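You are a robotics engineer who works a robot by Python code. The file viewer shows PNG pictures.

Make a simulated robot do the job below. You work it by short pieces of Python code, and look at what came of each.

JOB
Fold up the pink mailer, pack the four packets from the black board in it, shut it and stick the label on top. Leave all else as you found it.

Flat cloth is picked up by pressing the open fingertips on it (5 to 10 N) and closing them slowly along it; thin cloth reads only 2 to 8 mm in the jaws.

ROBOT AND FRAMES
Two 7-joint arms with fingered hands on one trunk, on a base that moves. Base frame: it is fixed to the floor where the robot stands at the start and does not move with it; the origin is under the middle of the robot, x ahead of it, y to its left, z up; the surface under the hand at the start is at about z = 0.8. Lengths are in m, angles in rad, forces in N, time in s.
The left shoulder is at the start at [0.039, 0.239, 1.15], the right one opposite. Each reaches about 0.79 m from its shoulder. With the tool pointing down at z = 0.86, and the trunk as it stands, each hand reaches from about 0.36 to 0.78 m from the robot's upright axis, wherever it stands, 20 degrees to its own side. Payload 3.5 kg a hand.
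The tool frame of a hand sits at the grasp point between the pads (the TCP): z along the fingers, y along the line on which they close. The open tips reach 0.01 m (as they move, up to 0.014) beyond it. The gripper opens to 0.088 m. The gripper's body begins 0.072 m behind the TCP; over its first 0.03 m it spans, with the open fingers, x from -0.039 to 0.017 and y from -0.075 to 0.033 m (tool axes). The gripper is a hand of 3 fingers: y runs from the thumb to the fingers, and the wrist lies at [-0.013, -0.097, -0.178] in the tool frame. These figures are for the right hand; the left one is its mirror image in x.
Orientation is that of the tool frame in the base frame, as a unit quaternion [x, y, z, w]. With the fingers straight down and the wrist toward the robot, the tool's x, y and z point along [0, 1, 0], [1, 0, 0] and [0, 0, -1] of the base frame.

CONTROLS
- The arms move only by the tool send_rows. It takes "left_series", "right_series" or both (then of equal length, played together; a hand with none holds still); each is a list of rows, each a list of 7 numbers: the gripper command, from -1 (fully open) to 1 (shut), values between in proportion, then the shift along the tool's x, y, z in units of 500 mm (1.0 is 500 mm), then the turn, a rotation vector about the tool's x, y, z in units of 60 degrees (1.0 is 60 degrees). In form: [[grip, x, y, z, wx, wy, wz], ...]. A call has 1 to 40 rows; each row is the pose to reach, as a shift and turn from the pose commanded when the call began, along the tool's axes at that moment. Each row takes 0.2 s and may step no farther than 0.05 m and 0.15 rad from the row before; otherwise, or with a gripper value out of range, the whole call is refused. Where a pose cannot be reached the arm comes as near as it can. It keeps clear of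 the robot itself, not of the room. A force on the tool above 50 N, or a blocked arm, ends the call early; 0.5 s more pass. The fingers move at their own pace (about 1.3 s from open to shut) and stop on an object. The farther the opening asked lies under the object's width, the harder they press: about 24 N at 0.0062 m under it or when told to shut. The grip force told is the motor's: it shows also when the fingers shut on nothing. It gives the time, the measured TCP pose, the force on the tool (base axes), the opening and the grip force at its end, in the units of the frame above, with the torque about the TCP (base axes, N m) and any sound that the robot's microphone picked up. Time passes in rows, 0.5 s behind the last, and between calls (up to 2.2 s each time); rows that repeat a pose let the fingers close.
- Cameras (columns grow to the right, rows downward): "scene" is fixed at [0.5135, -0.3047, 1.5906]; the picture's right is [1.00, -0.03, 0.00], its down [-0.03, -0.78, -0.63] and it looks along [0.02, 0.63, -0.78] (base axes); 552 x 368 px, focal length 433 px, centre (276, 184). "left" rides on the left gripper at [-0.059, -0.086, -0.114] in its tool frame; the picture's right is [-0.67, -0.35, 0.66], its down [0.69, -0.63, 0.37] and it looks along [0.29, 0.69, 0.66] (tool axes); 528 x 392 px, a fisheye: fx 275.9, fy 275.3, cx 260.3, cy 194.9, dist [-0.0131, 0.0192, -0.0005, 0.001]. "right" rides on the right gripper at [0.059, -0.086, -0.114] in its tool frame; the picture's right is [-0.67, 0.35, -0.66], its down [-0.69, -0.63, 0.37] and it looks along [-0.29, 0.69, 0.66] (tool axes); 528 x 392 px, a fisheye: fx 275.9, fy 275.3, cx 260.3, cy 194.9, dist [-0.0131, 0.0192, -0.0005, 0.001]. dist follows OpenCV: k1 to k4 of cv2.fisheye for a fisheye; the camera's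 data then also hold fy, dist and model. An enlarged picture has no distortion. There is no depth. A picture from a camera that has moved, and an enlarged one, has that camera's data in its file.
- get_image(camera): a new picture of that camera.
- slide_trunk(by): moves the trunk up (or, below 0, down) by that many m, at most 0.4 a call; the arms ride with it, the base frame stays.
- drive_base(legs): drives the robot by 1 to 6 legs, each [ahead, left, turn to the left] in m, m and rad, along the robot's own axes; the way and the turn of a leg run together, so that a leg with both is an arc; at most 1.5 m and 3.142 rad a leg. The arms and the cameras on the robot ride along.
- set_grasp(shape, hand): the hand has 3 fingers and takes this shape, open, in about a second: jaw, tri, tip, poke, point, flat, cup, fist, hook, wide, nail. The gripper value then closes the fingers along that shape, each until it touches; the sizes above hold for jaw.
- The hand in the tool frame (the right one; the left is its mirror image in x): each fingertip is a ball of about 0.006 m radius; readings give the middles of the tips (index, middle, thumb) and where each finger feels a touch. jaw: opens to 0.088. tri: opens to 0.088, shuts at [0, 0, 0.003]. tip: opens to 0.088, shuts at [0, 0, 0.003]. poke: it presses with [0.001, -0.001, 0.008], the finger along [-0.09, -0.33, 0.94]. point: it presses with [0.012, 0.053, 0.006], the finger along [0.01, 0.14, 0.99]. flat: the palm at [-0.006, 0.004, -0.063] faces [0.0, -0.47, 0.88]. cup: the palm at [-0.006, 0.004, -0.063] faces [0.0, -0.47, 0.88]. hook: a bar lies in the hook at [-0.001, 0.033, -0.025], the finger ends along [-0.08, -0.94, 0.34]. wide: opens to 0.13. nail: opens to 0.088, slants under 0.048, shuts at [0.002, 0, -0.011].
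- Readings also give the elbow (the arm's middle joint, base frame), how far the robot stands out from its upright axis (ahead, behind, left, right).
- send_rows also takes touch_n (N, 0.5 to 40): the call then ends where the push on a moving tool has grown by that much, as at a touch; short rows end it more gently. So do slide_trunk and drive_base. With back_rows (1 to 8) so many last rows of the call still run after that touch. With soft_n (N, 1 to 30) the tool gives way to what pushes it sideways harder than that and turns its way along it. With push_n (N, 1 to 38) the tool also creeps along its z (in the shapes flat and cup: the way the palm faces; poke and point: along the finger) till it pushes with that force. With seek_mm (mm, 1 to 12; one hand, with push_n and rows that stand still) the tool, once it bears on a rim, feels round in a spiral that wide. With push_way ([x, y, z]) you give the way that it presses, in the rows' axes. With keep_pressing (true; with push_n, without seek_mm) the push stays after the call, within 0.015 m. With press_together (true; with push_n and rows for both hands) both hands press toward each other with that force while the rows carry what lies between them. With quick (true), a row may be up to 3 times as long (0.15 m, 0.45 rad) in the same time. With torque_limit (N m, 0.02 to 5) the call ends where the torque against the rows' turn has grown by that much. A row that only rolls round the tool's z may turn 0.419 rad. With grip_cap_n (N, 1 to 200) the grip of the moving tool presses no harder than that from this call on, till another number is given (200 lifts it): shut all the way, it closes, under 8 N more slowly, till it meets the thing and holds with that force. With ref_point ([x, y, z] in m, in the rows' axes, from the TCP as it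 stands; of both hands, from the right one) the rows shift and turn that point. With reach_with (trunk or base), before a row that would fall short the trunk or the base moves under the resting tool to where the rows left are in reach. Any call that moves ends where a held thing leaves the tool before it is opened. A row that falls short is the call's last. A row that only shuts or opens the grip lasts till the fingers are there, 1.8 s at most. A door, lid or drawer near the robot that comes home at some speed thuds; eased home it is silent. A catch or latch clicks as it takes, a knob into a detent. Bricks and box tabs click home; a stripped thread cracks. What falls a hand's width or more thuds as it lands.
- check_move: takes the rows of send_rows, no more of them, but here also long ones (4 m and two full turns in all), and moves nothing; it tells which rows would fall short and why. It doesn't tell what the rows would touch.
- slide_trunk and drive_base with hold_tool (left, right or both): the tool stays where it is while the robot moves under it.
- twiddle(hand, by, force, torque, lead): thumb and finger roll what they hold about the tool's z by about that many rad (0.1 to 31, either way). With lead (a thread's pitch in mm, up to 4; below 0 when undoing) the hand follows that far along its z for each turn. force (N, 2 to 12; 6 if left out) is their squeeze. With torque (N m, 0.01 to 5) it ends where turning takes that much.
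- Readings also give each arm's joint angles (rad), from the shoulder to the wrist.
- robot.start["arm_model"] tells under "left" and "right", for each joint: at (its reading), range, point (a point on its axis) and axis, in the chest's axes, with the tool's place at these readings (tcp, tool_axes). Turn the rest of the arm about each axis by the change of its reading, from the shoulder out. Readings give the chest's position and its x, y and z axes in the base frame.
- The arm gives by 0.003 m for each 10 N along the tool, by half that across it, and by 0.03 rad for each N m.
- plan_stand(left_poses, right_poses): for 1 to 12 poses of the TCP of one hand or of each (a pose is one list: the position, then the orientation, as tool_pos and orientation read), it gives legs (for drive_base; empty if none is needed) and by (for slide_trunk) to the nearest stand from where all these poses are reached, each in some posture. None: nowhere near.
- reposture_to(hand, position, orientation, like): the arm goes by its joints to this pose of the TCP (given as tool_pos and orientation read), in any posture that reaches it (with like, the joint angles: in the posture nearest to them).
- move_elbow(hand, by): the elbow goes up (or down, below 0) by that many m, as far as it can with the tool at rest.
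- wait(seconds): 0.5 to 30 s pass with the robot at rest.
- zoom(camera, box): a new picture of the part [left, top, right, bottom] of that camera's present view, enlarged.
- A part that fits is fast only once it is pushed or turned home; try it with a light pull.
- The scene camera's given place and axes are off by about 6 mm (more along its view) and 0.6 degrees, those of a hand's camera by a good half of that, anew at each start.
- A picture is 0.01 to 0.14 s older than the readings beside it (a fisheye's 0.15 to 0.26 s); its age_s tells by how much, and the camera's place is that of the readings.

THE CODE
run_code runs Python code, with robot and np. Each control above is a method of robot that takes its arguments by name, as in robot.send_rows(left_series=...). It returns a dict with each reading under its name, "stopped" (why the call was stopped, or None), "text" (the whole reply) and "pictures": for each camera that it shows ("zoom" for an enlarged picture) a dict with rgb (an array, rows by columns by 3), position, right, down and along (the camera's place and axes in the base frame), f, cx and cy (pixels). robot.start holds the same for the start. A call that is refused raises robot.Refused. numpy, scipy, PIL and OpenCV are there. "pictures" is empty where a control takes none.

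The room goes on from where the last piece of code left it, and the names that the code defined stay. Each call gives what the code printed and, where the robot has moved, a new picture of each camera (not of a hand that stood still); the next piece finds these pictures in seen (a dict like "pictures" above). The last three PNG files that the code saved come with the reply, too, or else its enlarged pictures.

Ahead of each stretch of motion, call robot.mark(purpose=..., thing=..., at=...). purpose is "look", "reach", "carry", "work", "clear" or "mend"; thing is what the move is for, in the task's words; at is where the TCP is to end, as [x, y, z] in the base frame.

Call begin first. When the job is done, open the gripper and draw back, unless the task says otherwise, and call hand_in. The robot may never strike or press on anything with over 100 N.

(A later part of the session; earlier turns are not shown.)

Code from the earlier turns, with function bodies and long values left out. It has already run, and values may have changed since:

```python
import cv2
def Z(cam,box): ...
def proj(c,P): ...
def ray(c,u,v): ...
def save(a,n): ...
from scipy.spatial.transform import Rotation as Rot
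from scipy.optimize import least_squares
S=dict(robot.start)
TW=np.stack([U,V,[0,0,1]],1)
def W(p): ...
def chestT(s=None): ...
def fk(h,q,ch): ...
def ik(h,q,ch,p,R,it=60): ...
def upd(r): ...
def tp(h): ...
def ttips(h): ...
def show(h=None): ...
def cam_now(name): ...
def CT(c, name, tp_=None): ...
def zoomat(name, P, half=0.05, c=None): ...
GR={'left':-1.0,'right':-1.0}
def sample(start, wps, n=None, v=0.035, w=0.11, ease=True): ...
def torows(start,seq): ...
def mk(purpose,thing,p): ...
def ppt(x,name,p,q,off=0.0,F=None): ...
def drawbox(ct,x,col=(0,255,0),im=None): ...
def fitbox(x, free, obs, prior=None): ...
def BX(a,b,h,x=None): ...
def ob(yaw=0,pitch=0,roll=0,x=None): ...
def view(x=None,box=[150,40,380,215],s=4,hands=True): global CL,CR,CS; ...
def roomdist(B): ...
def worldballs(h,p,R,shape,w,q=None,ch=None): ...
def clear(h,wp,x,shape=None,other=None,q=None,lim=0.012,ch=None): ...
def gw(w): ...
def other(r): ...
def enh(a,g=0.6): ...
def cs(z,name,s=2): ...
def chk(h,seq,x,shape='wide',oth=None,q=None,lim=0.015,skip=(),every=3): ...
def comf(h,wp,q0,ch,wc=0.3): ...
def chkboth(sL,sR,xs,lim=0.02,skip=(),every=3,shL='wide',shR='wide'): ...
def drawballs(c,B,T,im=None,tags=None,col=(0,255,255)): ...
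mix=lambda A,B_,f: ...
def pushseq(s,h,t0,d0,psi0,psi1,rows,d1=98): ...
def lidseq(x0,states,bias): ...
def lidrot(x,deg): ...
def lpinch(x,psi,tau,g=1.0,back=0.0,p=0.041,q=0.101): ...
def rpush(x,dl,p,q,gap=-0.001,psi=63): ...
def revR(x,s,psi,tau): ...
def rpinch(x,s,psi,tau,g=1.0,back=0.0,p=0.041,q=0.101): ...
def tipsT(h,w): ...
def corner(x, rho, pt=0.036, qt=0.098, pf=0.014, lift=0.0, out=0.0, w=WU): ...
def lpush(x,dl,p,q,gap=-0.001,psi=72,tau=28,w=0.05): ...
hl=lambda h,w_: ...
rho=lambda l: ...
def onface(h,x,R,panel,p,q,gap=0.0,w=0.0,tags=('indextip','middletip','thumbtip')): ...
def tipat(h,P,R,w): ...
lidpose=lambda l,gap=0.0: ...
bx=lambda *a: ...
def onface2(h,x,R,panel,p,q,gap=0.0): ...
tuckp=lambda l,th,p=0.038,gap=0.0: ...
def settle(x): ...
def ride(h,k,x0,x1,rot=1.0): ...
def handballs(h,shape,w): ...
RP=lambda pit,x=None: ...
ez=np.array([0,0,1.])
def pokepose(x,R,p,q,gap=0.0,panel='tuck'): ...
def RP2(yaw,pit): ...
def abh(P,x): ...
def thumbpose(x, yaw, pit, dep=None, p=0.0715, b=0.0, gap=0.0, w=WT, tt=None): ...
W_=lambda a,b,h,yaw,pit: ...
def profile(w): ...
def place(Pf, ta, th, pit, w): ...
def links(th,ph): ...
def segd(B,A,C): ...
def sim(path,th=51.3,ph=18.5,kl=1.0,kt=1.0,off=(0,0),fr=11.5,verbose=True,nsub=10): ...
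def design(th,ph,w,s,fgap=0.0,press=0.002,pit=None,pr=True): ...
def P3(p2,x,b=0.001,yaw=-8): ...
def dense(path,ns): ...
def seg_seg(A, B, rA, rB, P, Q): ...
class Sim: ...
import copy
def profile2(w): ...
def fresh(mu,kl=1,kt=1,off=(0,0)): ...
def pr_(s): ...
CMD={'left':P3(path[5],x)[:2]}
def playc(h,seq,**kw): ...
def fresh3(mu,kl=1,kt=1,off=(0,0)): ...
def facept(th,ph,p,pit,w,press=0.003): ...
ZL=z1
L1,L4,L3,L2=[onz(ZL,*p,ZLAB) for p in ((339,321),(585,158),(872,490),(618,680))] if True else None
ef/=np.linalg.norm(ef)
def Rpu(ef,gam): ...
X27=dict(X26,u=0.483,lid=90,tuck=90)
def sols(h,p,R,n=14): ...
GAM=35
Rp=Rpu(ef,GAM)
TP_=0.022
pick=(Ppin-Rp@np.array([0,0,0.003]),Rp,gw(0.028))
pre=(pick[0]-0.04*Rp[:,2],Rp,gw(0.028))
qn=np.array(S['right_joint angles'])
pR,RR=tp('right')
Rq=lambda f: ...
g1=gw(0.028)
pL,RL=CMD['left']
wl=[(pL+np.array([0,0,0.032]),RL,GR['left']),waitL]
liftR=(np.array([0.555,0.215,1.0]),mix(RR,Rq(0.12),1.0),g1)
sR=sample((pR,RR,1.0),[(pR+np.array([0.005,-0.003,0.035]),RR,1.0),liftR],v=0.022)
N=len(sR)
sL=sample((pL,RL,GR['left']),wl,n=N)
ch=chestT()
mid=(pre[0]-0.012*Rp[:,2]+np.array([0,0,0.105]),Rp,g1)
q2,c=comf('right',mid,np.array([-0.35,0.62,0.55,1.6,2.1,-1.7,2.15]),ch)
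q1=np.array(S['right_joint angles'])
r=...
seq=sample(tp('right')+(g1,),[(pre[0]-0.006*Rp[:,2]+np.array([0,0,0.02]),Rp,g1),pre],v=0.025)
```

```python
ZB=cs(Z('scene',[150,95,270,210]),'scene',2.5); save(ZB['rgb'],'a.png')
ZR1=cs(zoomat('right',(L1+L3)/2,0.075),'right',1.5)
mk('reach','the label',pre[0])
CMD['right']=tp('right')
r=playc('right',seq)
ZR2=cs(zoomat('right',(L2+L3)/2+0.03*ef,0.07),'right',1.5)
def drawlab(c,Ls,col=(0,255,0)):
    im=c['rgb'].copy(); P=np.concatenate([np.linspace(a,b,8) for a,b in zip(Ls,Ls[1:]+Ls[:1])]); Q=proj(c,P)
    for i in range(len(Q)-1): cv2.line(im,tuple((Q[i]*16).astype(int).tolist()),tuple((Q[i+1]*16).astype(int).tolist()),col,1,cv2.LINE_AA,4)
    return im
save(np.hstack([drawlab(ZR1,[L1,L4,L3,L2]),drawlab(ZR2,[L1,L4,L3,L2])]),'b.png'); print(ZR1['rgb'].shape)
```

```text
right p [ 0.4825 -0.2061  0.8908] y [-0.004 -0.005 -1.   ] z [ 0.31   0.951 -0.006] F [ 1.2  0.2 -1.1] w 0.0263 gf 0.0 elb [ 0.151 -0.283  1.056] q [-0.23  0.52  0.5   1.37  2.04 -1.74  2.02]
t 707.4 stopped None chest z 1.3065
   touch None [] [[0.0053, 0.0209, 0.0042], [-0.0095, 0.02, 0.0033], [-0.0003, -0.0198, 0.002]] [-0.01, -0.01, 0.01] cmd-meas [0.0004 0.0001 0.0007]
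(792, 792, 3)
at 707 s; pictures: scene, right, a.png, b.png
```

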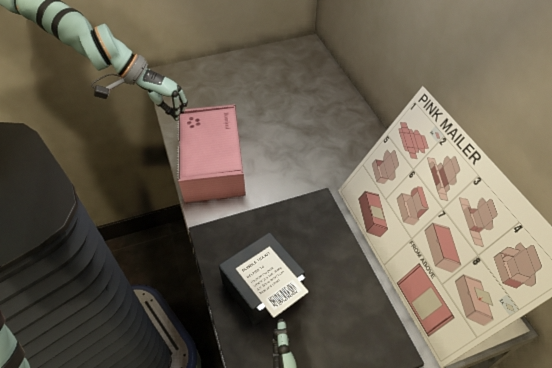

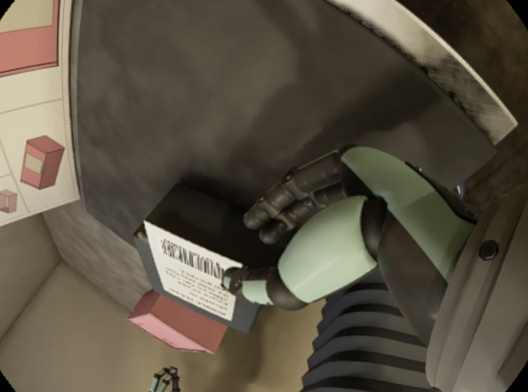

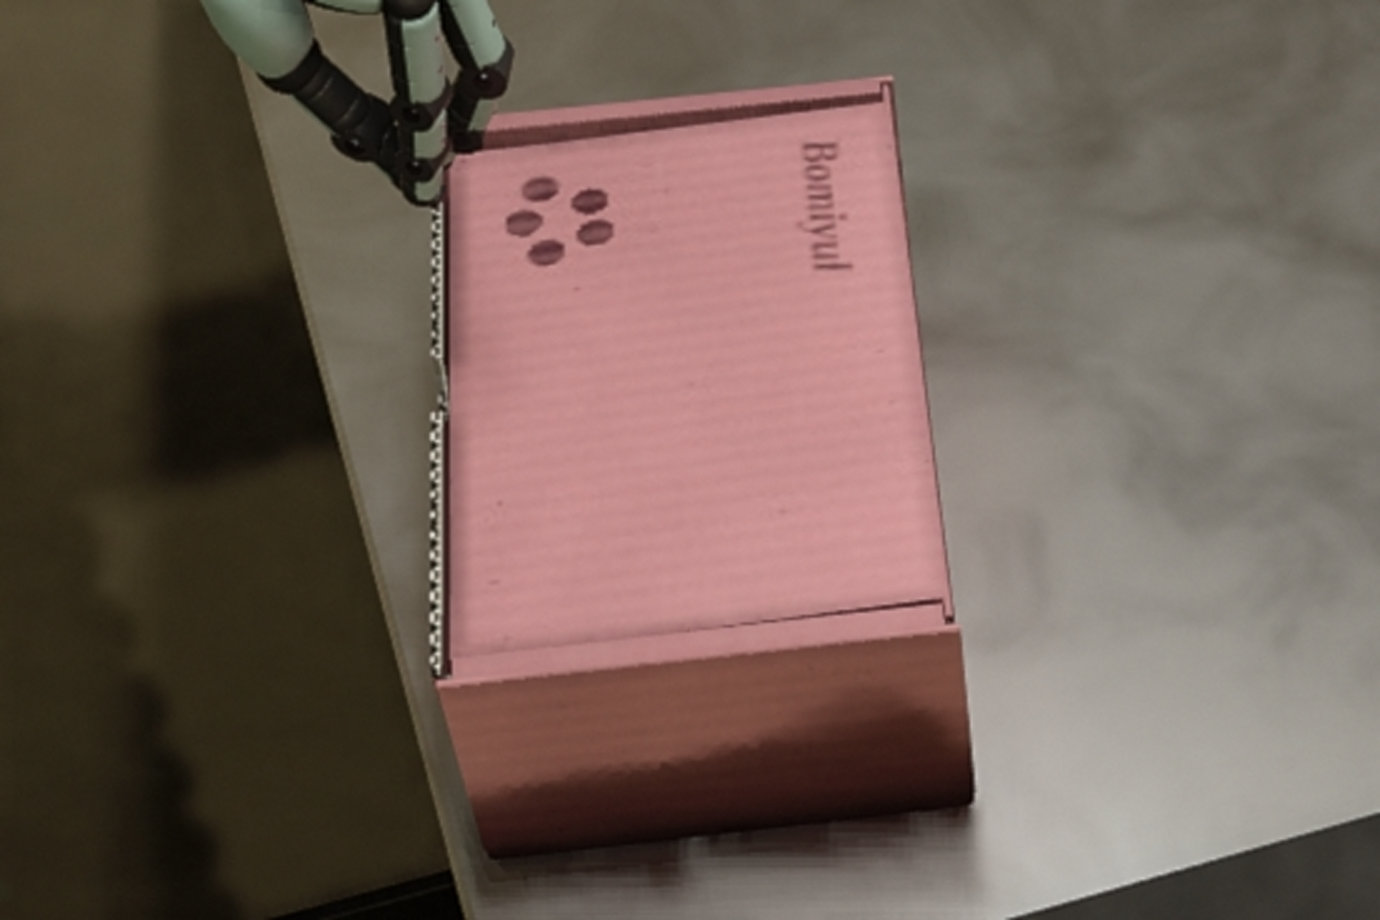

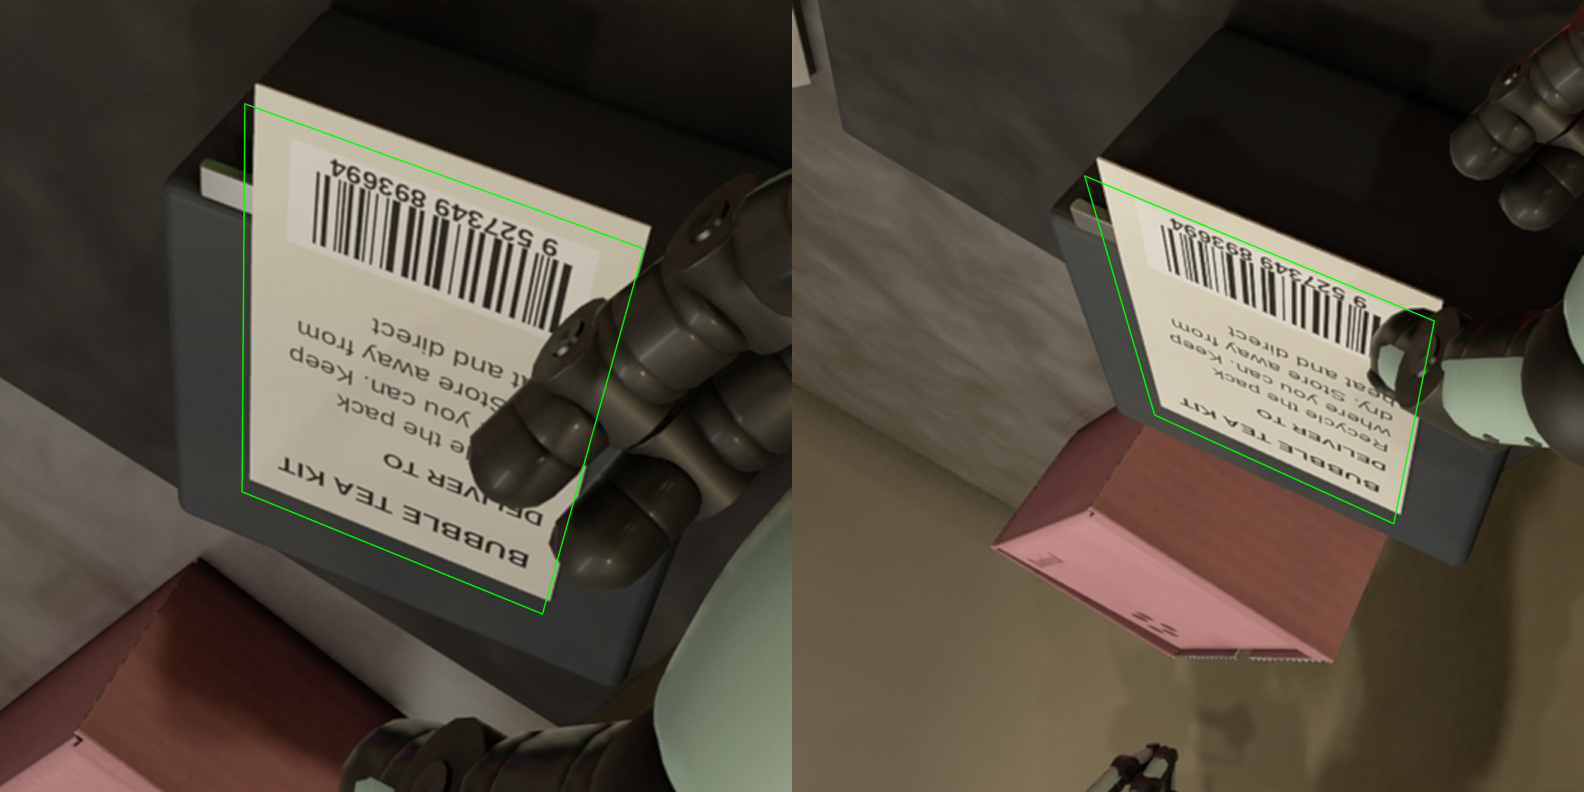

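```python
def tri(obs):
    A=np.zeros((3,3));b=np.zeros(3)
    for c,u_,v_ in obs:
        d=ray(c,u_,v_); d=d/np.linalg.norm(d); M=np.eye(3)-np.outer(d,d); A+=M; b+=M@c['position']
    P=np.linalg.solve(A,b); return P,[round(float(np.linalg.norm(np.cross(ray(c,u_,v_),P-c['position']))*1000),1) for c,u_,v_ in obs]
pts={'L3':((256,84),(305,158),(872,490)),'L2':((651,227),(651,300),(618,680)),'L4':((250,478),(371,406),(585,158)),'L1':((550,600),(609,513),(339,321))}
LL={}
for k,(a,b,c) in pts.items():
    P,e=tri([(ZR1,)+a,(ZR2,)+b]); P3_,e3=tri([(ZR1,)+a,(ZR2,)+b,(ZL,)+c]); LL[k]=P; print(k,np.round(P,4),e,np.round(P3_,4),e3)
print([round(np.linalg.norm(LL[a]-LL[b]),4) for a,b in(('L1','L2'),('L4','L3'),('L1','L4'),('L2','L3'))])
B=np.c_[ttips('right'),[0.006]*3]; zz=cs(Z('right',[200,170,320,320]),'right',1.8)
save(drawballs(zz,B,np.array(['a']*3),im=enh(zz['rgb'],0.5)),'c.png')
zs=cs(Z('scene',[245,280,325,360]),'scene',2); save(drawballs(zs,B,np.array(['a']*3)),'a.png')
```

```text
L3 [ 0.5502 -0.1593  0.8879] [0.2, 0.2] [ 0.5513 -0.1552  0.8853] [1.1, 0.6, 0.6]
L2 [ 0.4783 -0.1821  0.8879] [0.2, 0.2] [ 0.478  -0.1787  0.8856] [1.0, 0.6, 0.8]
L4 [ 0.5159 -0.0515  0.8893] [0.4, 0.4] [ 0.5164 -0.0464  0.8872] [1.0, 0.9, 0.8]
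L1 [ 0.4441 -0.0737  0.8891] [0.2, 0.2] [ 0.4436 -0.0696  0.8873] [0.9, 0.8, 1.1]
[np.float64(0.1136), np.float64(0.1131), np.float64(0.0752), np.float64(0.0754)]
at 707 s; pictures: c.png, a.png
```

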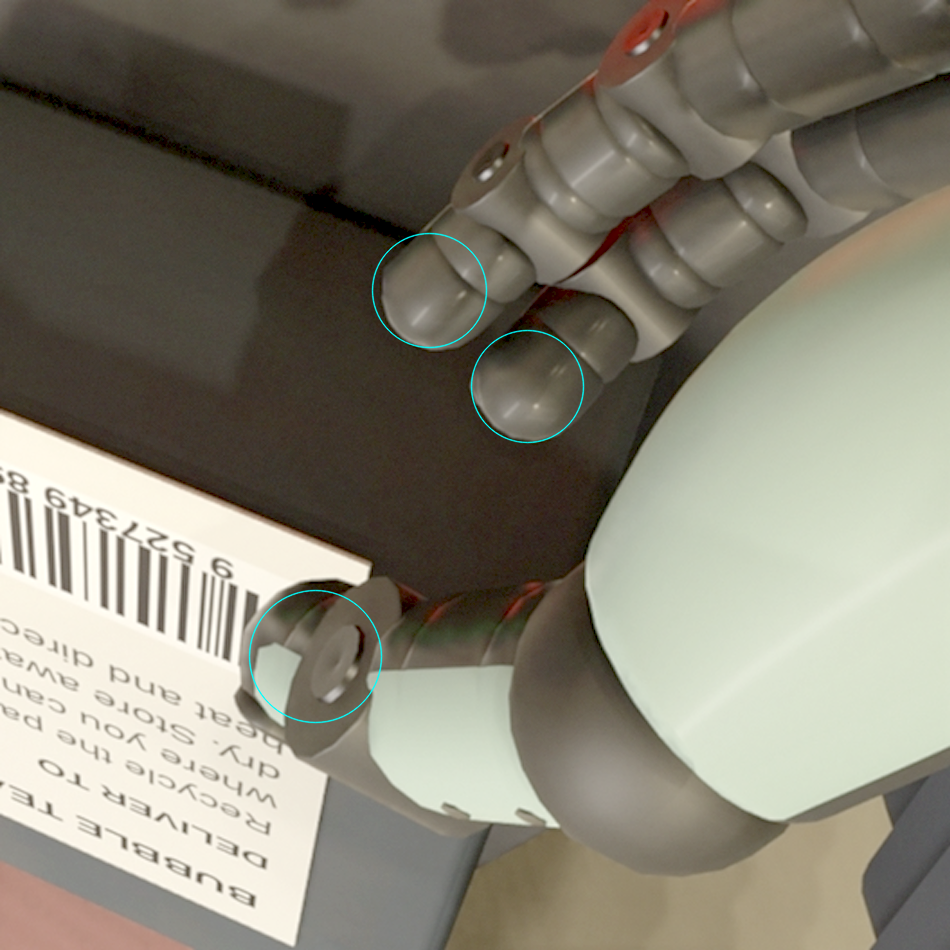

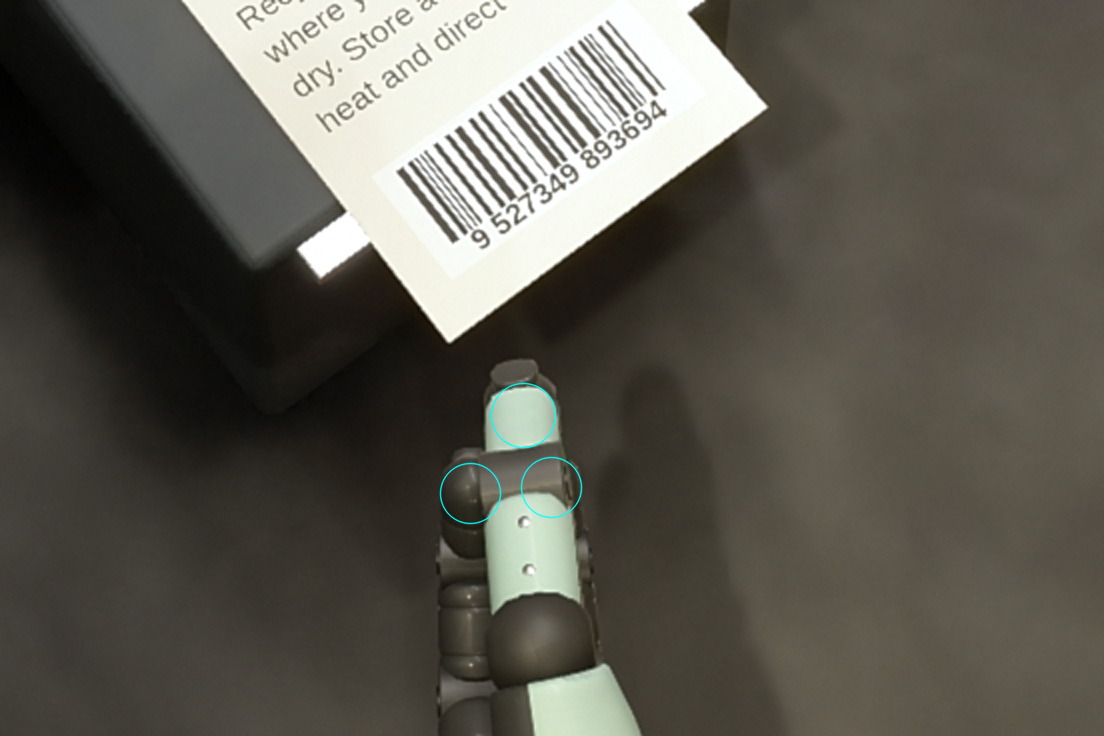

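```python
cR=ZR2['position']
LL={k:cR+(v-cR)*1.006 for k,v in LL.items()}; print({k:np.round(v,4) for k,v in LL.items()})
ef=(LL['L1']-LL['L2'])+(LL['L4']-LL['L3']); ef[2]=0; ef/=np.linalg.norm(ef); ew=np.array([ef[1],-ef[0],0]); print(np.degrees(np.arctan2(ef[1],ef[0])))
Rp=Rpu(ef,GAM); Ppin=LL['L2']+0.009*ef+TP_*ew
pick=(Ppin-Rp@np.array([0,-0.0003,0.003]),Rp,g1); print(pick[0])
CMD['right']=CMD['right']
seq=sample(CMD['right']+(g1,),[pick],n=5)
seq=[(p,R,g1+(gw(0.018)-g1)*(i+1)/5) for i,(p,R,g) in enumerate(seq)]+[(pick[0],Rp,1.0)]*3
mk('reach','the label',pick[0])
r=playc('right',seq,grip_cap_n=8)
zz=cs(Z('right',[140,150,340,350]),'right',1.8); save(enh(zz['rgb'],0.7),'c.png')
zs=cs(Z('scene',[225,240,325,340]),'scene',2); save(zs['rgb'],'a.png')
```

```text
{'L3': array([ 0.5505, -0.1582,  0.8874]), 'L2': array([ 0.4782, -0.1812,  0.8874]), 'L4': array([ 0.516 , -0.0498,  0.8888]), 'L1': array([ 0.4437, -0.0722,  0.8885])}
107.59824135019878
[ 0.4955 -0.1688  0.8871]
right p [ 0.495  -0.1678  0.8882] y [-0.005 -0.001 -1.   ] z [ 0.301  0.954 -0.003] F [ 0.6 -0.3 -0.2] w 0.0001 gf 8.1 elb [ 0.153 -0.269  1.045] q [-0.2   0.48  0.44  1.42  1.96 -1.67  2.06]
t 710.3 stopped None chest z 1.3065
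   touch [[0.0053, -0.0011, 0.0045], [-0.0102, -0.0003, 0.0017], [-0.0007, -0.0013, 0.0021]] [] [[0.0062, 0.0028, 0.0041], [-0.0099, 0.0046, 0.0018], [0.0006, -0.0051, 0.0017]] [0.0, -0.01, -0.02] cmd-meas [ 0.0005 -0.001  -0.0011]
at 710 s; pictures: scene, right, c.png, a.png
```

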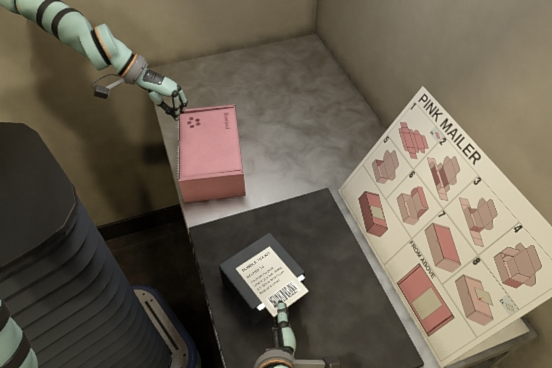

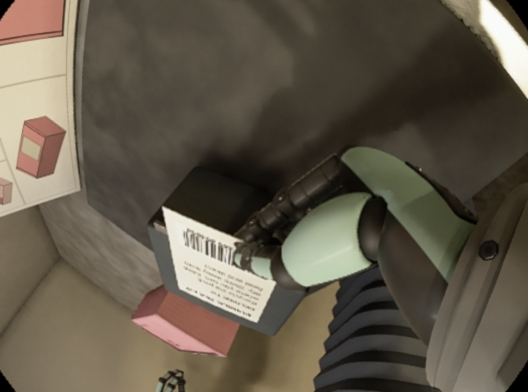

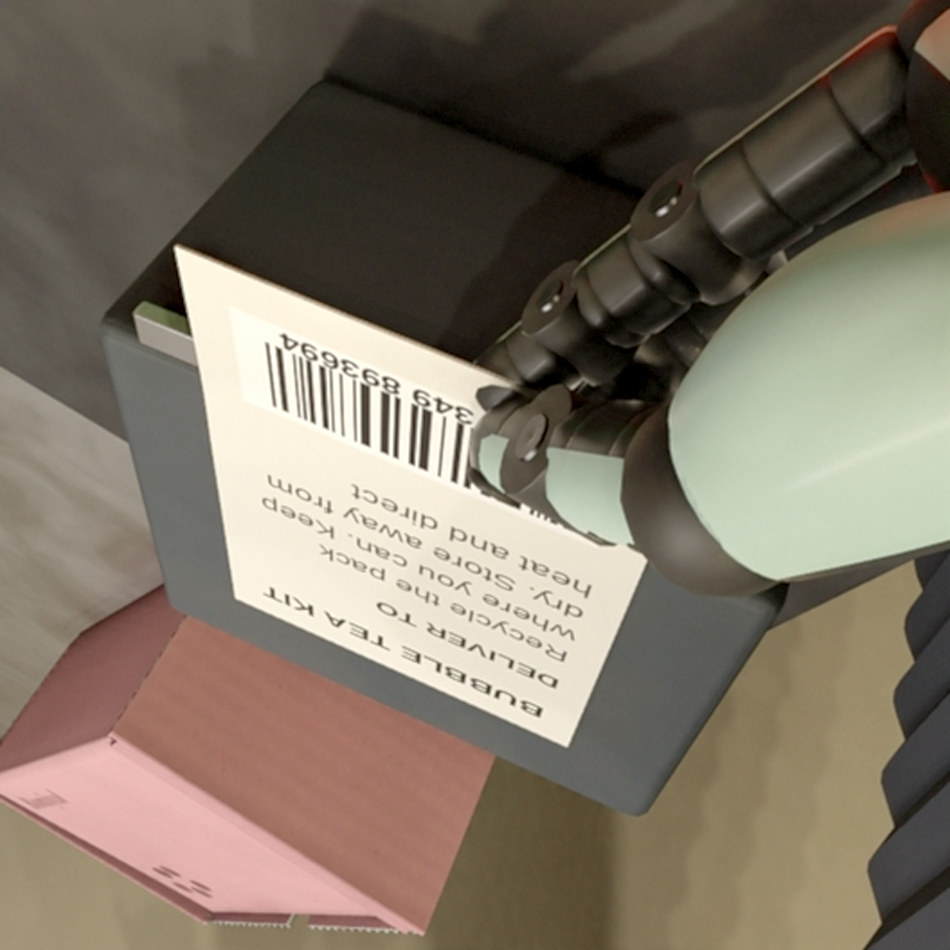

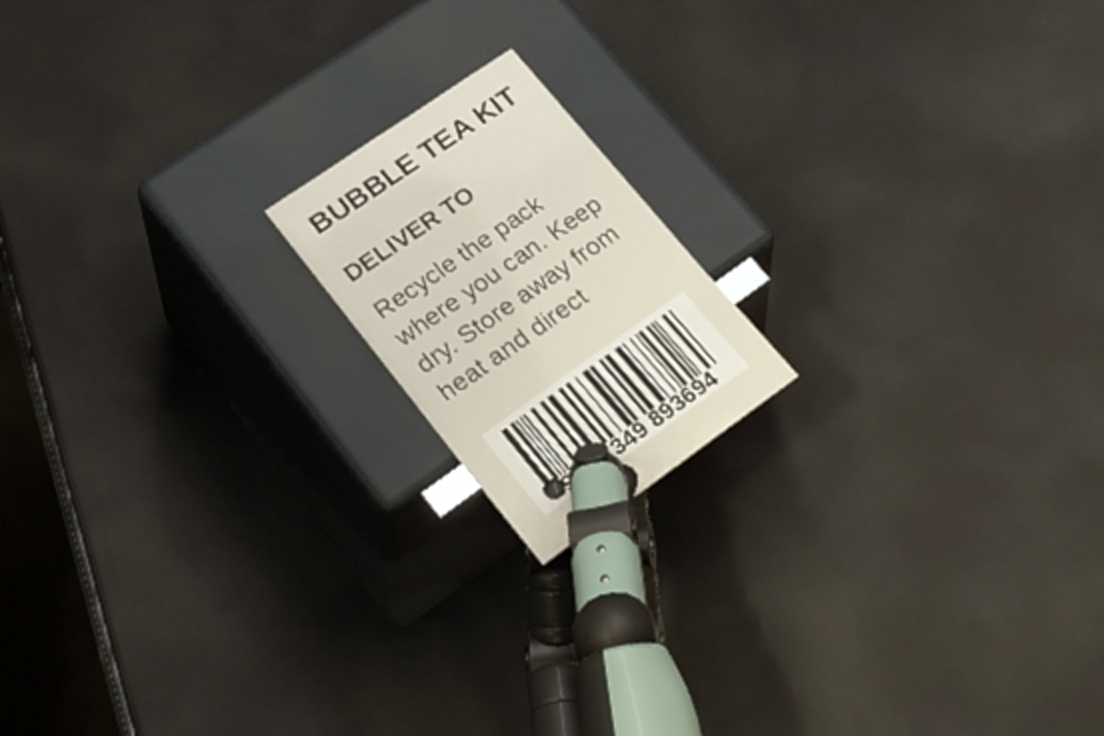

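```python
p0=pick[0]
seq=sample((p0,Rp,1.0),[(p0-0.012*ef+0.004*ez,Rp,1.0),(p0-0.022*ef+0.022*ez,Rp,1.0),(p0-0.022*ef+0.04*ez,Rp,1.0)],v=0.008)
mk('carry','the label',seq[-1][0])
r=playc('right',seq,touch_n=7)
zz=cs(Z('right',[140,150,340,350]),'right',1.8); save(enh(zz['rgb'],0.7),'c.png')
zs=cs(Z('scene',[215,230,345,350]),'scene',2); save(zs['rgb'],'a.png')
```

```text
right p [ 0.5028 -0.1887  0.9287] y [-0.004 -0.002 -1.   ] z [ 0.305  0.952 -0.003] F [ 0.7 -0.4  0.2] w 0.0001 gf 7.8 elb [ 0.155 -0.292  1.061] q [-0.22  0.56  0.47  1.48  2.05 -1.73  2.16]
t 712.8 stopped None chest z 1.3064
   touch [[0.0035, -0.001, 0.003], [-0.0085, -0.0001, 0.0022], [0.0006, -0.0007, 0.0034]] [] [[0.0062, 0.0028, 0.0041], [-0.009, 0.004, 0.0033], [-0.0006, -0.0053, 0.0034]] [-0.01, 0.01, 0.0] cmd-meas [-0.0007 -0.0011 -0.0016]
at 713 s; pictures: scene, right, c.png, a.png
```

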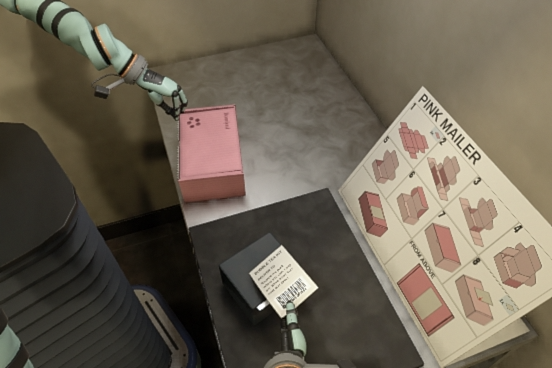

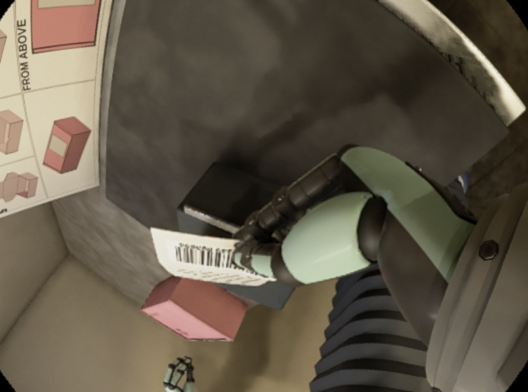

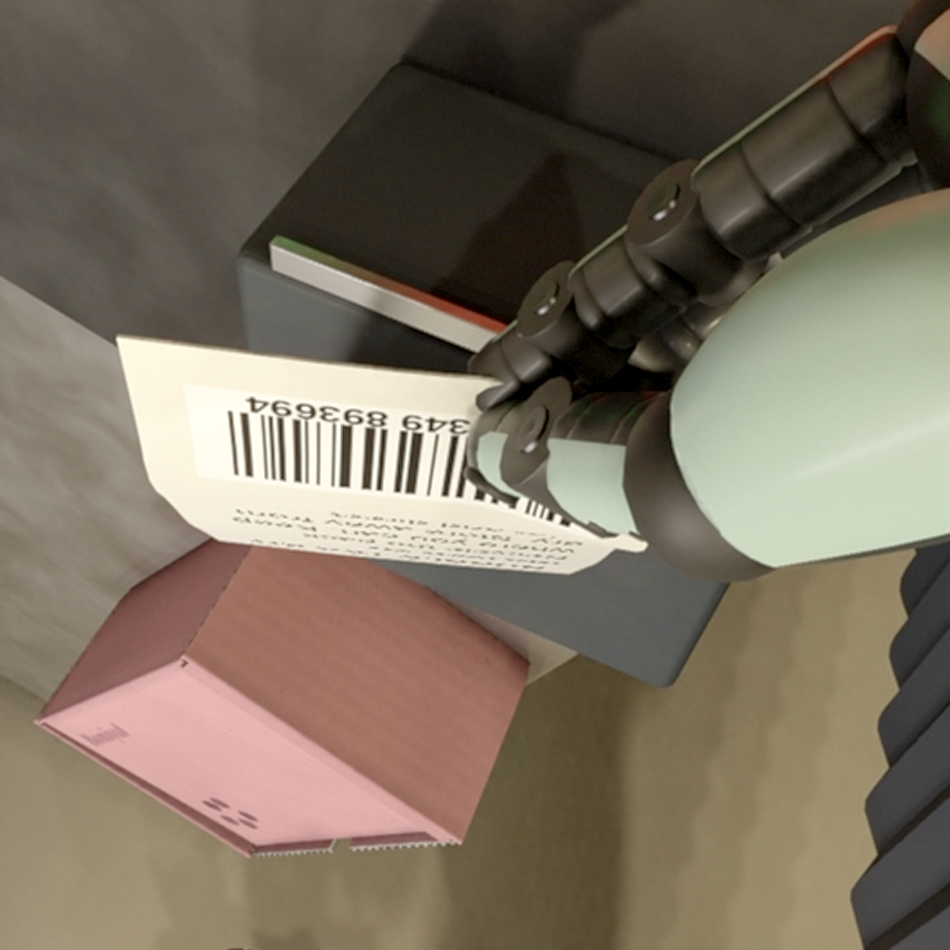

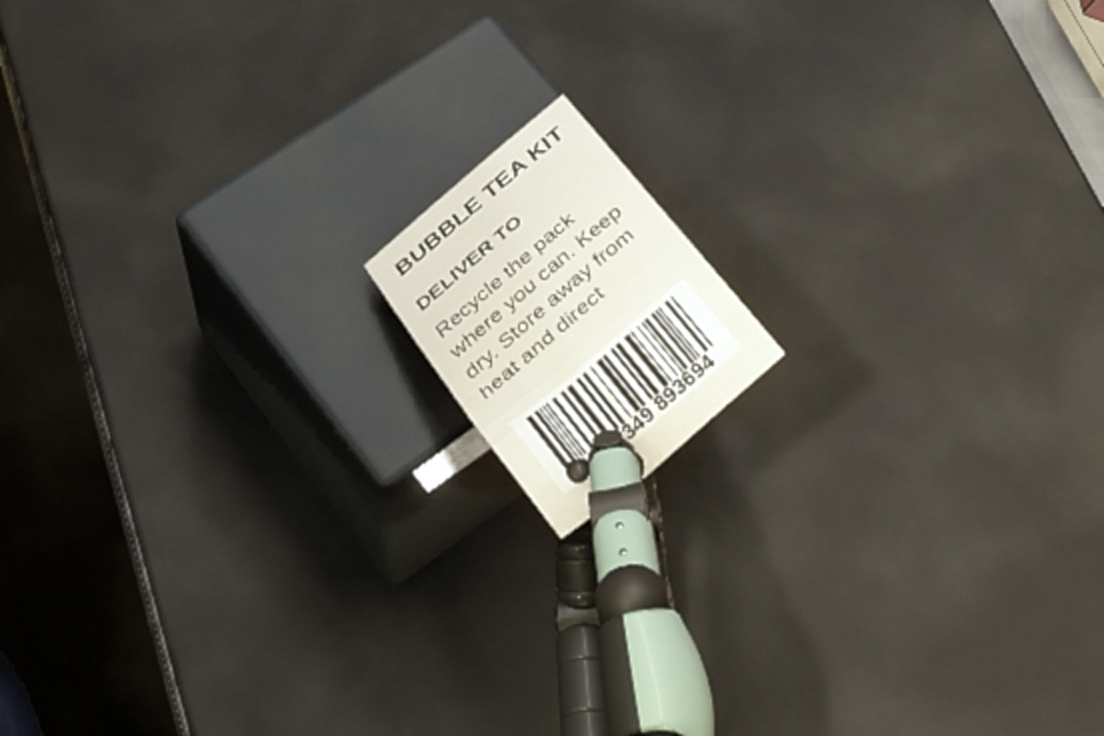

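```python
LW,LLn=0.076,0.114
def labpt(y,s,t,NS=3):
    # y: origin(3) at corner L2, rotvec(3) on top of the nominal frame, hinge angles (down +)
    R=Rot.from_rotvec(y[3:6]).as_matrix()@y_frame; P=np.array(y[:3])+t*R[:,1]; sl=LLn/NS; ang=0
    for i in range(NS):
        ds=min(max(s-i*sl,0),sl); P=P+ds*(R[:,0]*np.cos(ang)-R[:,2]*np.sin(ang))
        if i<NS-1: ang+=y[6+i]
    return P
def labfit(obs,y0,NS=3,pinch=None):
    def res(y):
        r=[]
        for c,u_,v_,s,t in obs:
            d=ray(c,u_,v_); r+=list(np.cross(d,labpt(y,s,t,NS)+c.get('shift',0)-c['position'])*1000)
        if pinch is not None: r+=list((labpt(y,0.009,TP_,NS)-pinch)*1000*0.5)
        r+=list((np.array(y[6:])-0.15)*1.0)
        return np.array(r)
    o=least_squares(res,y0,x_scale=[0.001]*3+[0.02]*(len(y0)-3),loss='soft_l1'); print('res',np.round(np.linalg.norm(res(o.x)[:3*len(obs)].reshape(-1,3),axis=1),1),'rot',np.round(np.degrees(o.x[3:]),1)); return o.x
def laboutline(y,NS=3):
    ss=np.linspace(0,LLn,NS+1); return [labpt(y,s,0,NS) for s in ss]+[labpt(y,s,LW,NS) for s in ss[::-1]]
y_frame=np.c_[ef,ew,ez]
zs['shift']=np.array([0,0.0015,0.0035])   # the scene camera sees things this much off here
pR,RR=tp('right'); pinch=pR+RR@np.array([0,-0.0005,0.003])
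obs=[(zs,364,265,LLn,0),(zs,563,94,LLn,LW),(zs,785,352,0,LW),(zs,559,539,0,0),(zz,117,336,0,LW),(zz,152,485,0.038,LW),(zz,192,526,0.076,LW)]
for NS,ob_ in ((3,obs),(4,obs[:5]+[(zz,152,485,0.0285,LW),(zz,192,526,0.057,LW)])):
    y=labfit(ob_,np.r_[pinch-0.009*ef-TP_*ew,0,0,0,[0.15]*(NS-1)],NS,pinch); print(np.round(laboutline(y,NS),4))
    if NS==3: Y3=y
    else: Y4=y
save(np.hstack([drawlab(dict(zz,rgb=enh(zz['rgb'],0.7)),laboutline(Y3)),drawlab(dict(zz,rgb=enh(zz['rgb'],0.7)),laboutline(Y4,4))])[250:700],'c.png')
```

```text
res [0.6 0.6 0.6 1.  0.7 0.1 0.2] rot [  5.2 -16.9  -1.7  17.6   7.6]
[[ 0.4844 -0.2001  0.9224]
 [ 0.474  -0.1635  0.9225]
 [ 0.4674 -0.1277  0.9116]
 [ 0.4627 -0.0933  0.8963]
 [ 0.5324 -0.0735  0.9194]
 [ 0.5371 -0.1079  0.9347]
 [ 0.5436 -0.1437  0.9455]
 [ 0.5541 -0.1803  0.9455]]
res [0.3 0.2 1.1 1.1 1.5 1.6 3.2] rot [ 13.8 -15.7  -0.2  24.7   4.9   4.5]
[[ 0.4843 -0.1997  0.9204]
 [ 0.4751 -0.173   0.9245]
 [ 0.4701 -0.146   0.9171]
 [ 0.4659 -0.1195  0.9075]
 [ 0.4627 -0.0936  0.8959]
 [ 0.5317 -0.0739  0.9207]
 [ 0.535  -0.0997  0.9323]
 [ 0.5391 -0.1262  0.9419]
 [ 0.5442 -0.1533  0.9493]
 [ 0.5533 -0.18    0.9452]]
at 713 s; pictures: c.png
```

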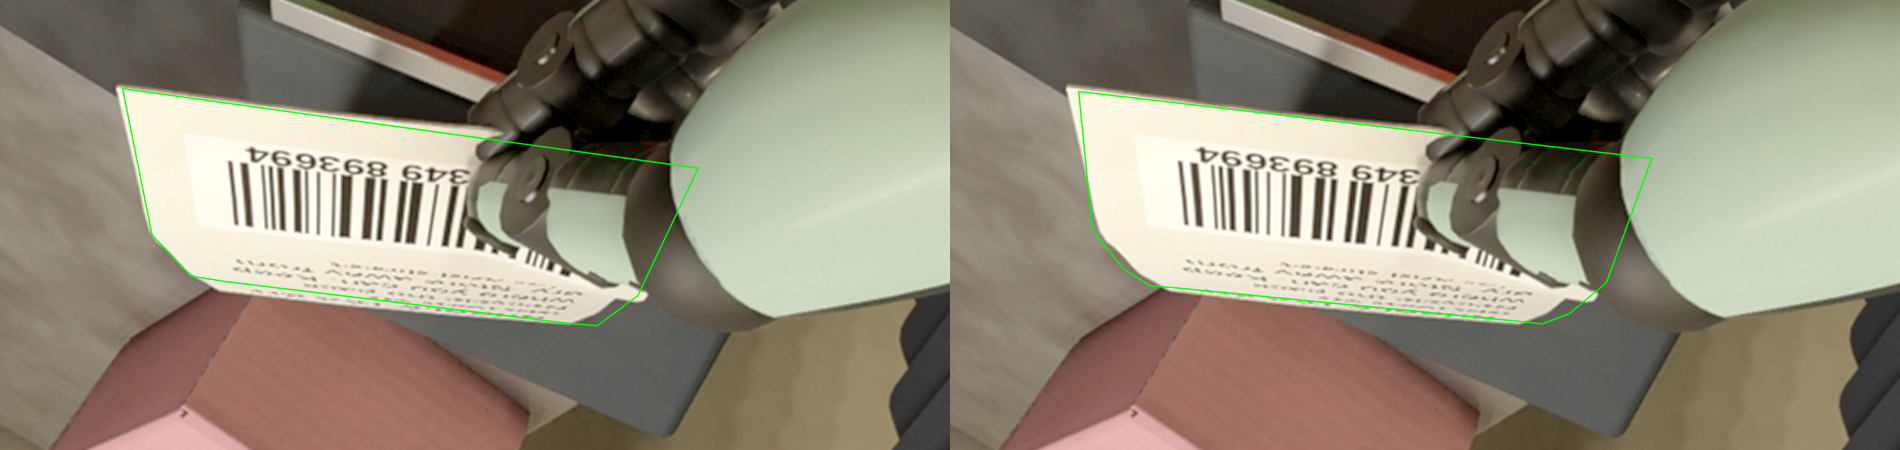

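```python
CL=CT(cam_now('left'),'left'); ZLf=cs(Z('left',[200,70,500,380]),'left',2); 
obs=[(ZB,437,685,'oR',0.080,-0.072,-0.0015),(ZB,960,627,'oR',0.080,0.0715,-0.0015),(ZB,490,858,'oR',0.0,-0.072,-0.0015),(ZB,973,803,'oR',0.0,0.0715,-0.0015),(ZB,893,77,'oL',0.080,0.0715,-0.0015),(ZB,452,157,'lid',0.1345,0.103,-0.0015)]
X28=fitbox(dict(X27,lid=90.5),['u','v','z','yaw','lid'],obs,prior={'z':(0.8034,0.002)})
save(drawbox(ZLf,X28),'a.png'); print(ZLf['rgb'].shape)
```

```text
{'u': 0.4826, 'v': 0.2814, 'z': 0.7951, 'yaw': -12.0, 'F': 90.5, 'pitch': 0, 'roll': 0, 'B': 92.7, 'lid': 89.2, 'eBR': 90, 'eFR': 90, 'oR': 90, 'tR': 180, 'tuck': 90, 't1R': 76, 'oL': 90, 'eBL': 90, 'eFL': 90, 'tL': 180, 't1L': 78, 'dL': 89, 'dR': 89} res mm [1.  0.9 1.9 1.9 0.6 0.6]
(1056, 1056, 3)
at 713 s; pictures: a.png
```

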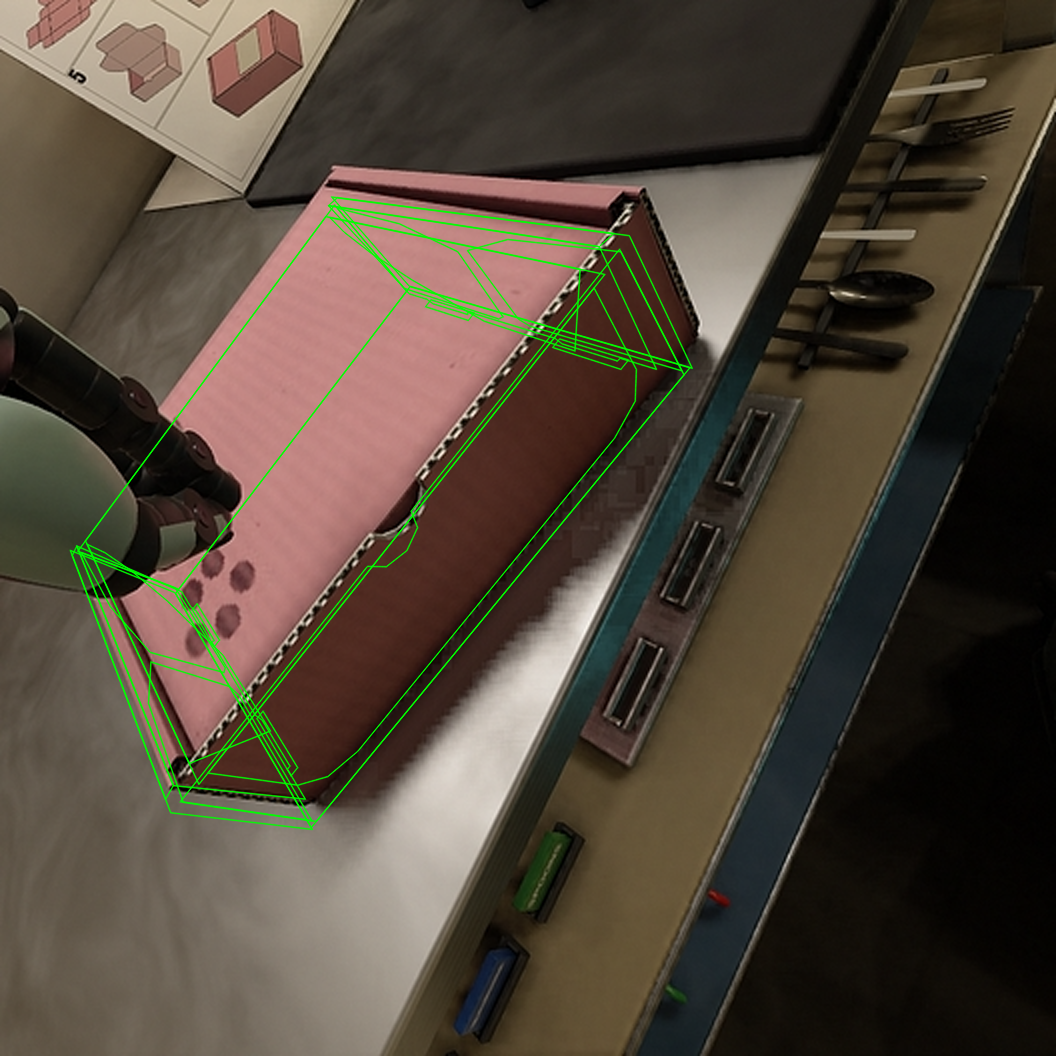

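```python
obs2=obs+[(ZLf,642,190,'oR',0.080,-0.072,-0.0015),(ZLf,699,334,'oR',0,-0.072,-0.0015),(ZLf,170,788,'oL',0.080,-0.072,-0.0015),(ZLf,314,804,'oL',0,-0.072,-0.0015),(ZLf,333,166,'oR',0.080,0.0715,-0.0015),(ZLf,406,525,'F',0.067,0,0)]
X28=fitbox(dict(X27,lid=90.5),['u','v','z','yaw','lid'],obs2,prior={'z':(0.8034,0.001),'lid':(90.8,0.7)})
x=X28; ea=BX(1,0,0,x)-BX(0,0,0,x); eb=BX(0,1,0,x)-BX(0,0,0,x)
print('lid top h front/back',abh(ppt(x,'lid',0.1345,0,-0.0015),x),abh(ppt(x,'lid',0,0,-0.0015),x))
pR,RR=tp('right')
LT=np.array([(P-pR)@RR for P in laboutline(Y3)])   # label outline in the tool frame
def placeR(LT,beta,A=-0.056,Bc=-0.018,gap=0.0):
    e=LT[4]-LT[3]; e/=np.linalg.norm(e)            # free edge, L1->L4
    c=(LT[3]+LT[4])/2; f=c-(LT[0]+LT[7])/2; f-=e*(f@e); f/=np.linalg.norm(f)
    b=np.radians(beta); fw=-ea*np.cos(b)-ez*np.sin(b)
    R=np.c_[fw,eb,np.cross(fw,eb)]@np.c_[f,e,np.cross(f,e)].T
    P=ppt(x,'lid',0.0669-A,Bc,-0.0015-0.0005-gap); return (P-R@c,R,1.0)
for beta in (18,21,24):
    pl=placeR(LT,beta); B,T=worldballs('right',pl[0],pl[1],'wide',0.0)
    print(beta,abh(pl[0],x),np.round(pl[1][:,2],2),np.round(pl[1][:,1],2),clear('right',pl,x,'wide',None,np.array([0.76,0.33,-0.6,0.9,1.87,-1.58,1.8]),0.02,ch))
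print(abh(np.array([pl[0]+pl[1]@p for p in LT]),x))
```

```text
{'u': 0.4819, 'v': 0.2735, 'z': 0.8031, 'yaw': -12.2, 'F': 90.5, 'pitch': 0, 'roll': 0, 'B': 92.7, 'lid': 90.1, 'eBR': 90, 'eFR': 90, 'oR': 90, 'tR': 180, 'tuck': 90, 't1R': 76, 'oL': 90, 'eBL': 90, 'eFL': 90, 'tL': 180, 't1L': 78, 'dL': 89, 'dR': 89} res mm [1.6 1.8 3.  3.2 2.3 0.8 0.6 2.2 3.5 4.4 1.4 1.9]
lid top h front/back [-0.0683  0.      0.0722] [0.0661 0.     0.0788]
18 [ 0.044  -0.0342  0.1072] [-0.69  0.69 -0.23] [-0.   -0.31 -0.95] (array([ 1.084 ,  0.1213, -0.7148,  0.1929,  2.1001, -1.8404,  1.8982]), np.float64(0.002277633302124681), [(3, 'index', 'lid'), (6, 'index', 'B'), (8, 'middle', 'lid'), (11, 'middle', 'B'), (13, 'indextip', 'lid'), (16, 'middletip', 'lid')])
21 [ 0.0421 -0.0342  0.1125] [-0.68  0.68 -0.27] [ 0.05 -0.32 -0.94] (array([ 0.968 ,  0.2181, -0.6906,  0.5397,  2.0178, -1.8404,  2.0816]), np.float64(1.7140142467695598e-05), [(10, 'index', 'lid'), (12, 'index', 'B'), (14, 'middle', 'lid'), (18, 'indextip', 'lid'), (18, 'middle', 'B')])
24 [ 0.0399 -0.0342  0.1176] [-0.66  0.68 -0.31] [ 0.09 -0.34 -0.94] (array([ 0.92  ,  0.2716, -0.713 ,  0.7219,  1.9805, -1.8161,  2.1707]), np.float64(6.50962083015762e-05), [(16, 'index', 'lid'), (19, 'index', 'B'), (20, 'middle', 'lid')])
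[[ 0.0457 -0.056   0.1189]
 [ 0.0082 -0.056   0.1125]
 [-0.0255 -0.056   0.095 ]
 [-0.0567 -0.056   0.0733]
 [-0.0567  0.02    0.0733]
 [-0.0255  0.02    0.095 ]
 [ 0.0082  0.02    0.1125]
 [ 0.0457  0.02    0.1189]]
at 713 s; pictures: none, as the robot has not moved
```

```python
pl=placeR(LT,22); hovR=placeR(LT,22,gap=0.012)
def carry_path():
    R1=mix(RR,hovR[1],0.1)
    return [(pR+np.array([0.002,0.02,0.03]),R1,1.0),(np.array([0.508,-0.03,0.968]),mix(RR,hovR[1],0.4),1.0),(np.array([0.512,0.13,0.962]),mix(RR,hovR[1],0.75),1.0),(hovR[0]+np.array([0,-0.02,0.014]),hovR[1],1.0),hovR]
sR=sample((pR,RR,1.0),carry_path(),v=0.03)
out_=(pl[0]+0.02*ea-0.022*eb+0.004*ez,pl[1],1.0)
pressL=(BX(-0.05,-0.018,0.082,x),ob(-15,10,0,x),1.0); backL=(BX(0.05,-0.045,0.088,x),ob(-15,10,0,x),1.0)
for dz in (0,-0.05,-0.10):
    c2=copy.deepcopy(chestT()); c2=(c2[0]+np.array([0,0,dz]),)+tuple(c2[1:])
    q=np.array(S['right_joint angles']); q,e=ik('right',q,c2,pR,RR); print(dz,'start',np.round(q,2))
    for i,s_ in enumerate(sR+[pl,out_]):
        q,e=ik('right',q,c2,s_[0],s_[1])
        if i%5==0 or i>=len(sR)-1: print('   ',i,round(e,3),np.round(q,2),np.round(fk('right',q,c2)[2][3],2))
    q=np.array(S['left_joint angles'])
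    for s_ in (tp('left'),pressL,backL): q,e=ik('left',q,c2,s_[0],s_[1]); print('    L',round(e,3),np.round(q,2),np.round(fk('left',q,c2)[2][3],2))
print(robot.check_move(right_series=torows(CMD['right'],sR+[pl,out_]))['text'])
```

```text
0 start [-0.22  0.56  0.47  1.48  2.05 -1.72  2.16]
    0 0.0 [-0.21  0.59  0.44  1.52  2.07 -1.75  2.21] [ 0.16 -0.3   1.06]
    5 0.0 [ 0.02  0.65  0.11  1.67  2.01 -1.85  2.45] [ 0.23 -0.28  1.07]
    10 0.0 [ 0.43  0.52 -0.26  1.45  1.95 -1.98  2.55] [ 0.33 -0.19  1.08]
    15 0.0 [ 0.9   0.18 -0.42  0.66  1.82 -1.99  2.21] [ 0.39 -0.03  1.14]
    16 0.0 [ 0.92  0.16 -0.42  0.57  1.78 -1.95  2.13] [ 0.39 -0.02  1.14]
    17 0.0 [ 0.92  0.21 -0.4   0.57  1.81 -1.99  2.12] [ 0.4  -0.03  1.15]
    L 0.0 [ 0.83  0.87 -1.31  1.9   0.65 -0.72  0.96] [0.12 0.58 1.18]
    L 0.0 [ 0.75  0.66 -1.32  1.74  0.51 -0.72  0.97] [0.14 0.54 1.13]
    L 0.0 [ 0.96  0.39 -1.38  1.34  0.68 -0.62  0.88] [0.22 0.47 1.15]
-0.05 start [-0.26  0.63  0.48  1.63  2.12 -1.73  2.31]
    0 0.0 [-0.25  0.67  0.46  1.66  2.14 -1.76  2.35] [ 0.16 -0.32  1.03]
    5 0.0 [ 0.03  0.76  0.1   1.78  2.11 -1.84  2.58] [ 0.25 -0.3   1.04]
    10 0.0 [ 0.48  0.63 -0.31  1.57  2.08 -1.98  2.68] [ 0.35 -0.21  1.05]
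    15 0.0 [ 0.9   0.28 -0.51  0.89  2.01 -2.09  2.43] [ 0.4  -0.05  1.09]
    16 0.0 [ 0.9   0.26 -0.5   0.84  1.97 -2.06  2.38] [ 0.4  -0.05  1.09]
    17 0.0 [ 0.9   0.31 -0.49  0.83  2.01 -2.11  2.37] [ 0.4  -0.06  1.1 ]
    L 0.0 [ 0.92  0.94 -1.29  2.01  0.78 -0.8   0.99] [0.13 0.59 1.16]
    L 0.0 [ 0.84  0.73 -1.31  1.88  0.62 -0.83  1.03] [0.15 0.55 1.11]
    L 0.0 [ 1.03  0.47 -1.35  1.49  0.78 -0.74  0.93] [0.22 0.49 1.13]
-0.1 start [-0.3   0.71  0.52  1.75  2.19 -1.74  2.44]
    0 0.0 [-0.28  0.76  0.5   1.77  2.22 -1.76  2.48] [ 0.16 -0.34  1.  ]
    5 0.0 [ 0.05  0.88  0.11  1.86  2.21 -1.82  2.69] [ 0.26 -0.32  1.02]
    10 0.0 [ 0.55  0.74 -0.35  1.65  2.2  -1.97  2.79] [ 0.37 -0.23  1.03]
    15 0.0 [ 0.95  0.37 -0.58  1.03  2.17 -2.13  2.59] [ 0.42 -0.07  1.06]
    16 0.0 [ 0.94  0.35 -0.58  1.    2.14 -2.12  2.55] [ 0.41 -0.07  1.06]
    17 0.0 [ 0.94  0.4  -0.56  0.99  2.19 -2.16  2.53] [ 0.42 -0.08  1.06]
    L 0.0 [ 1.02  1.   -1.27  2.1   0.92 -0.87  1.02] [0.13 0.6  1.15]
    L 0.0 [ 0.94  0.79 -1.3   2.    0.74 -0.92  1.09] [0.16 0.57 1.1 ]
    L 0.0 [ 1.11  0.53 -1.33  1.6   0.89 -0.84  0.97] [0.23 0.5  1.11]
every row is in reach
right fingertips at the last pose, as now bent (base frame): [[0.442, 0.366, 0.916], [0.436, 0.352, 0.918], [0.439, 0.362, 0.925]]
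at 713 s; pictures: scene
```

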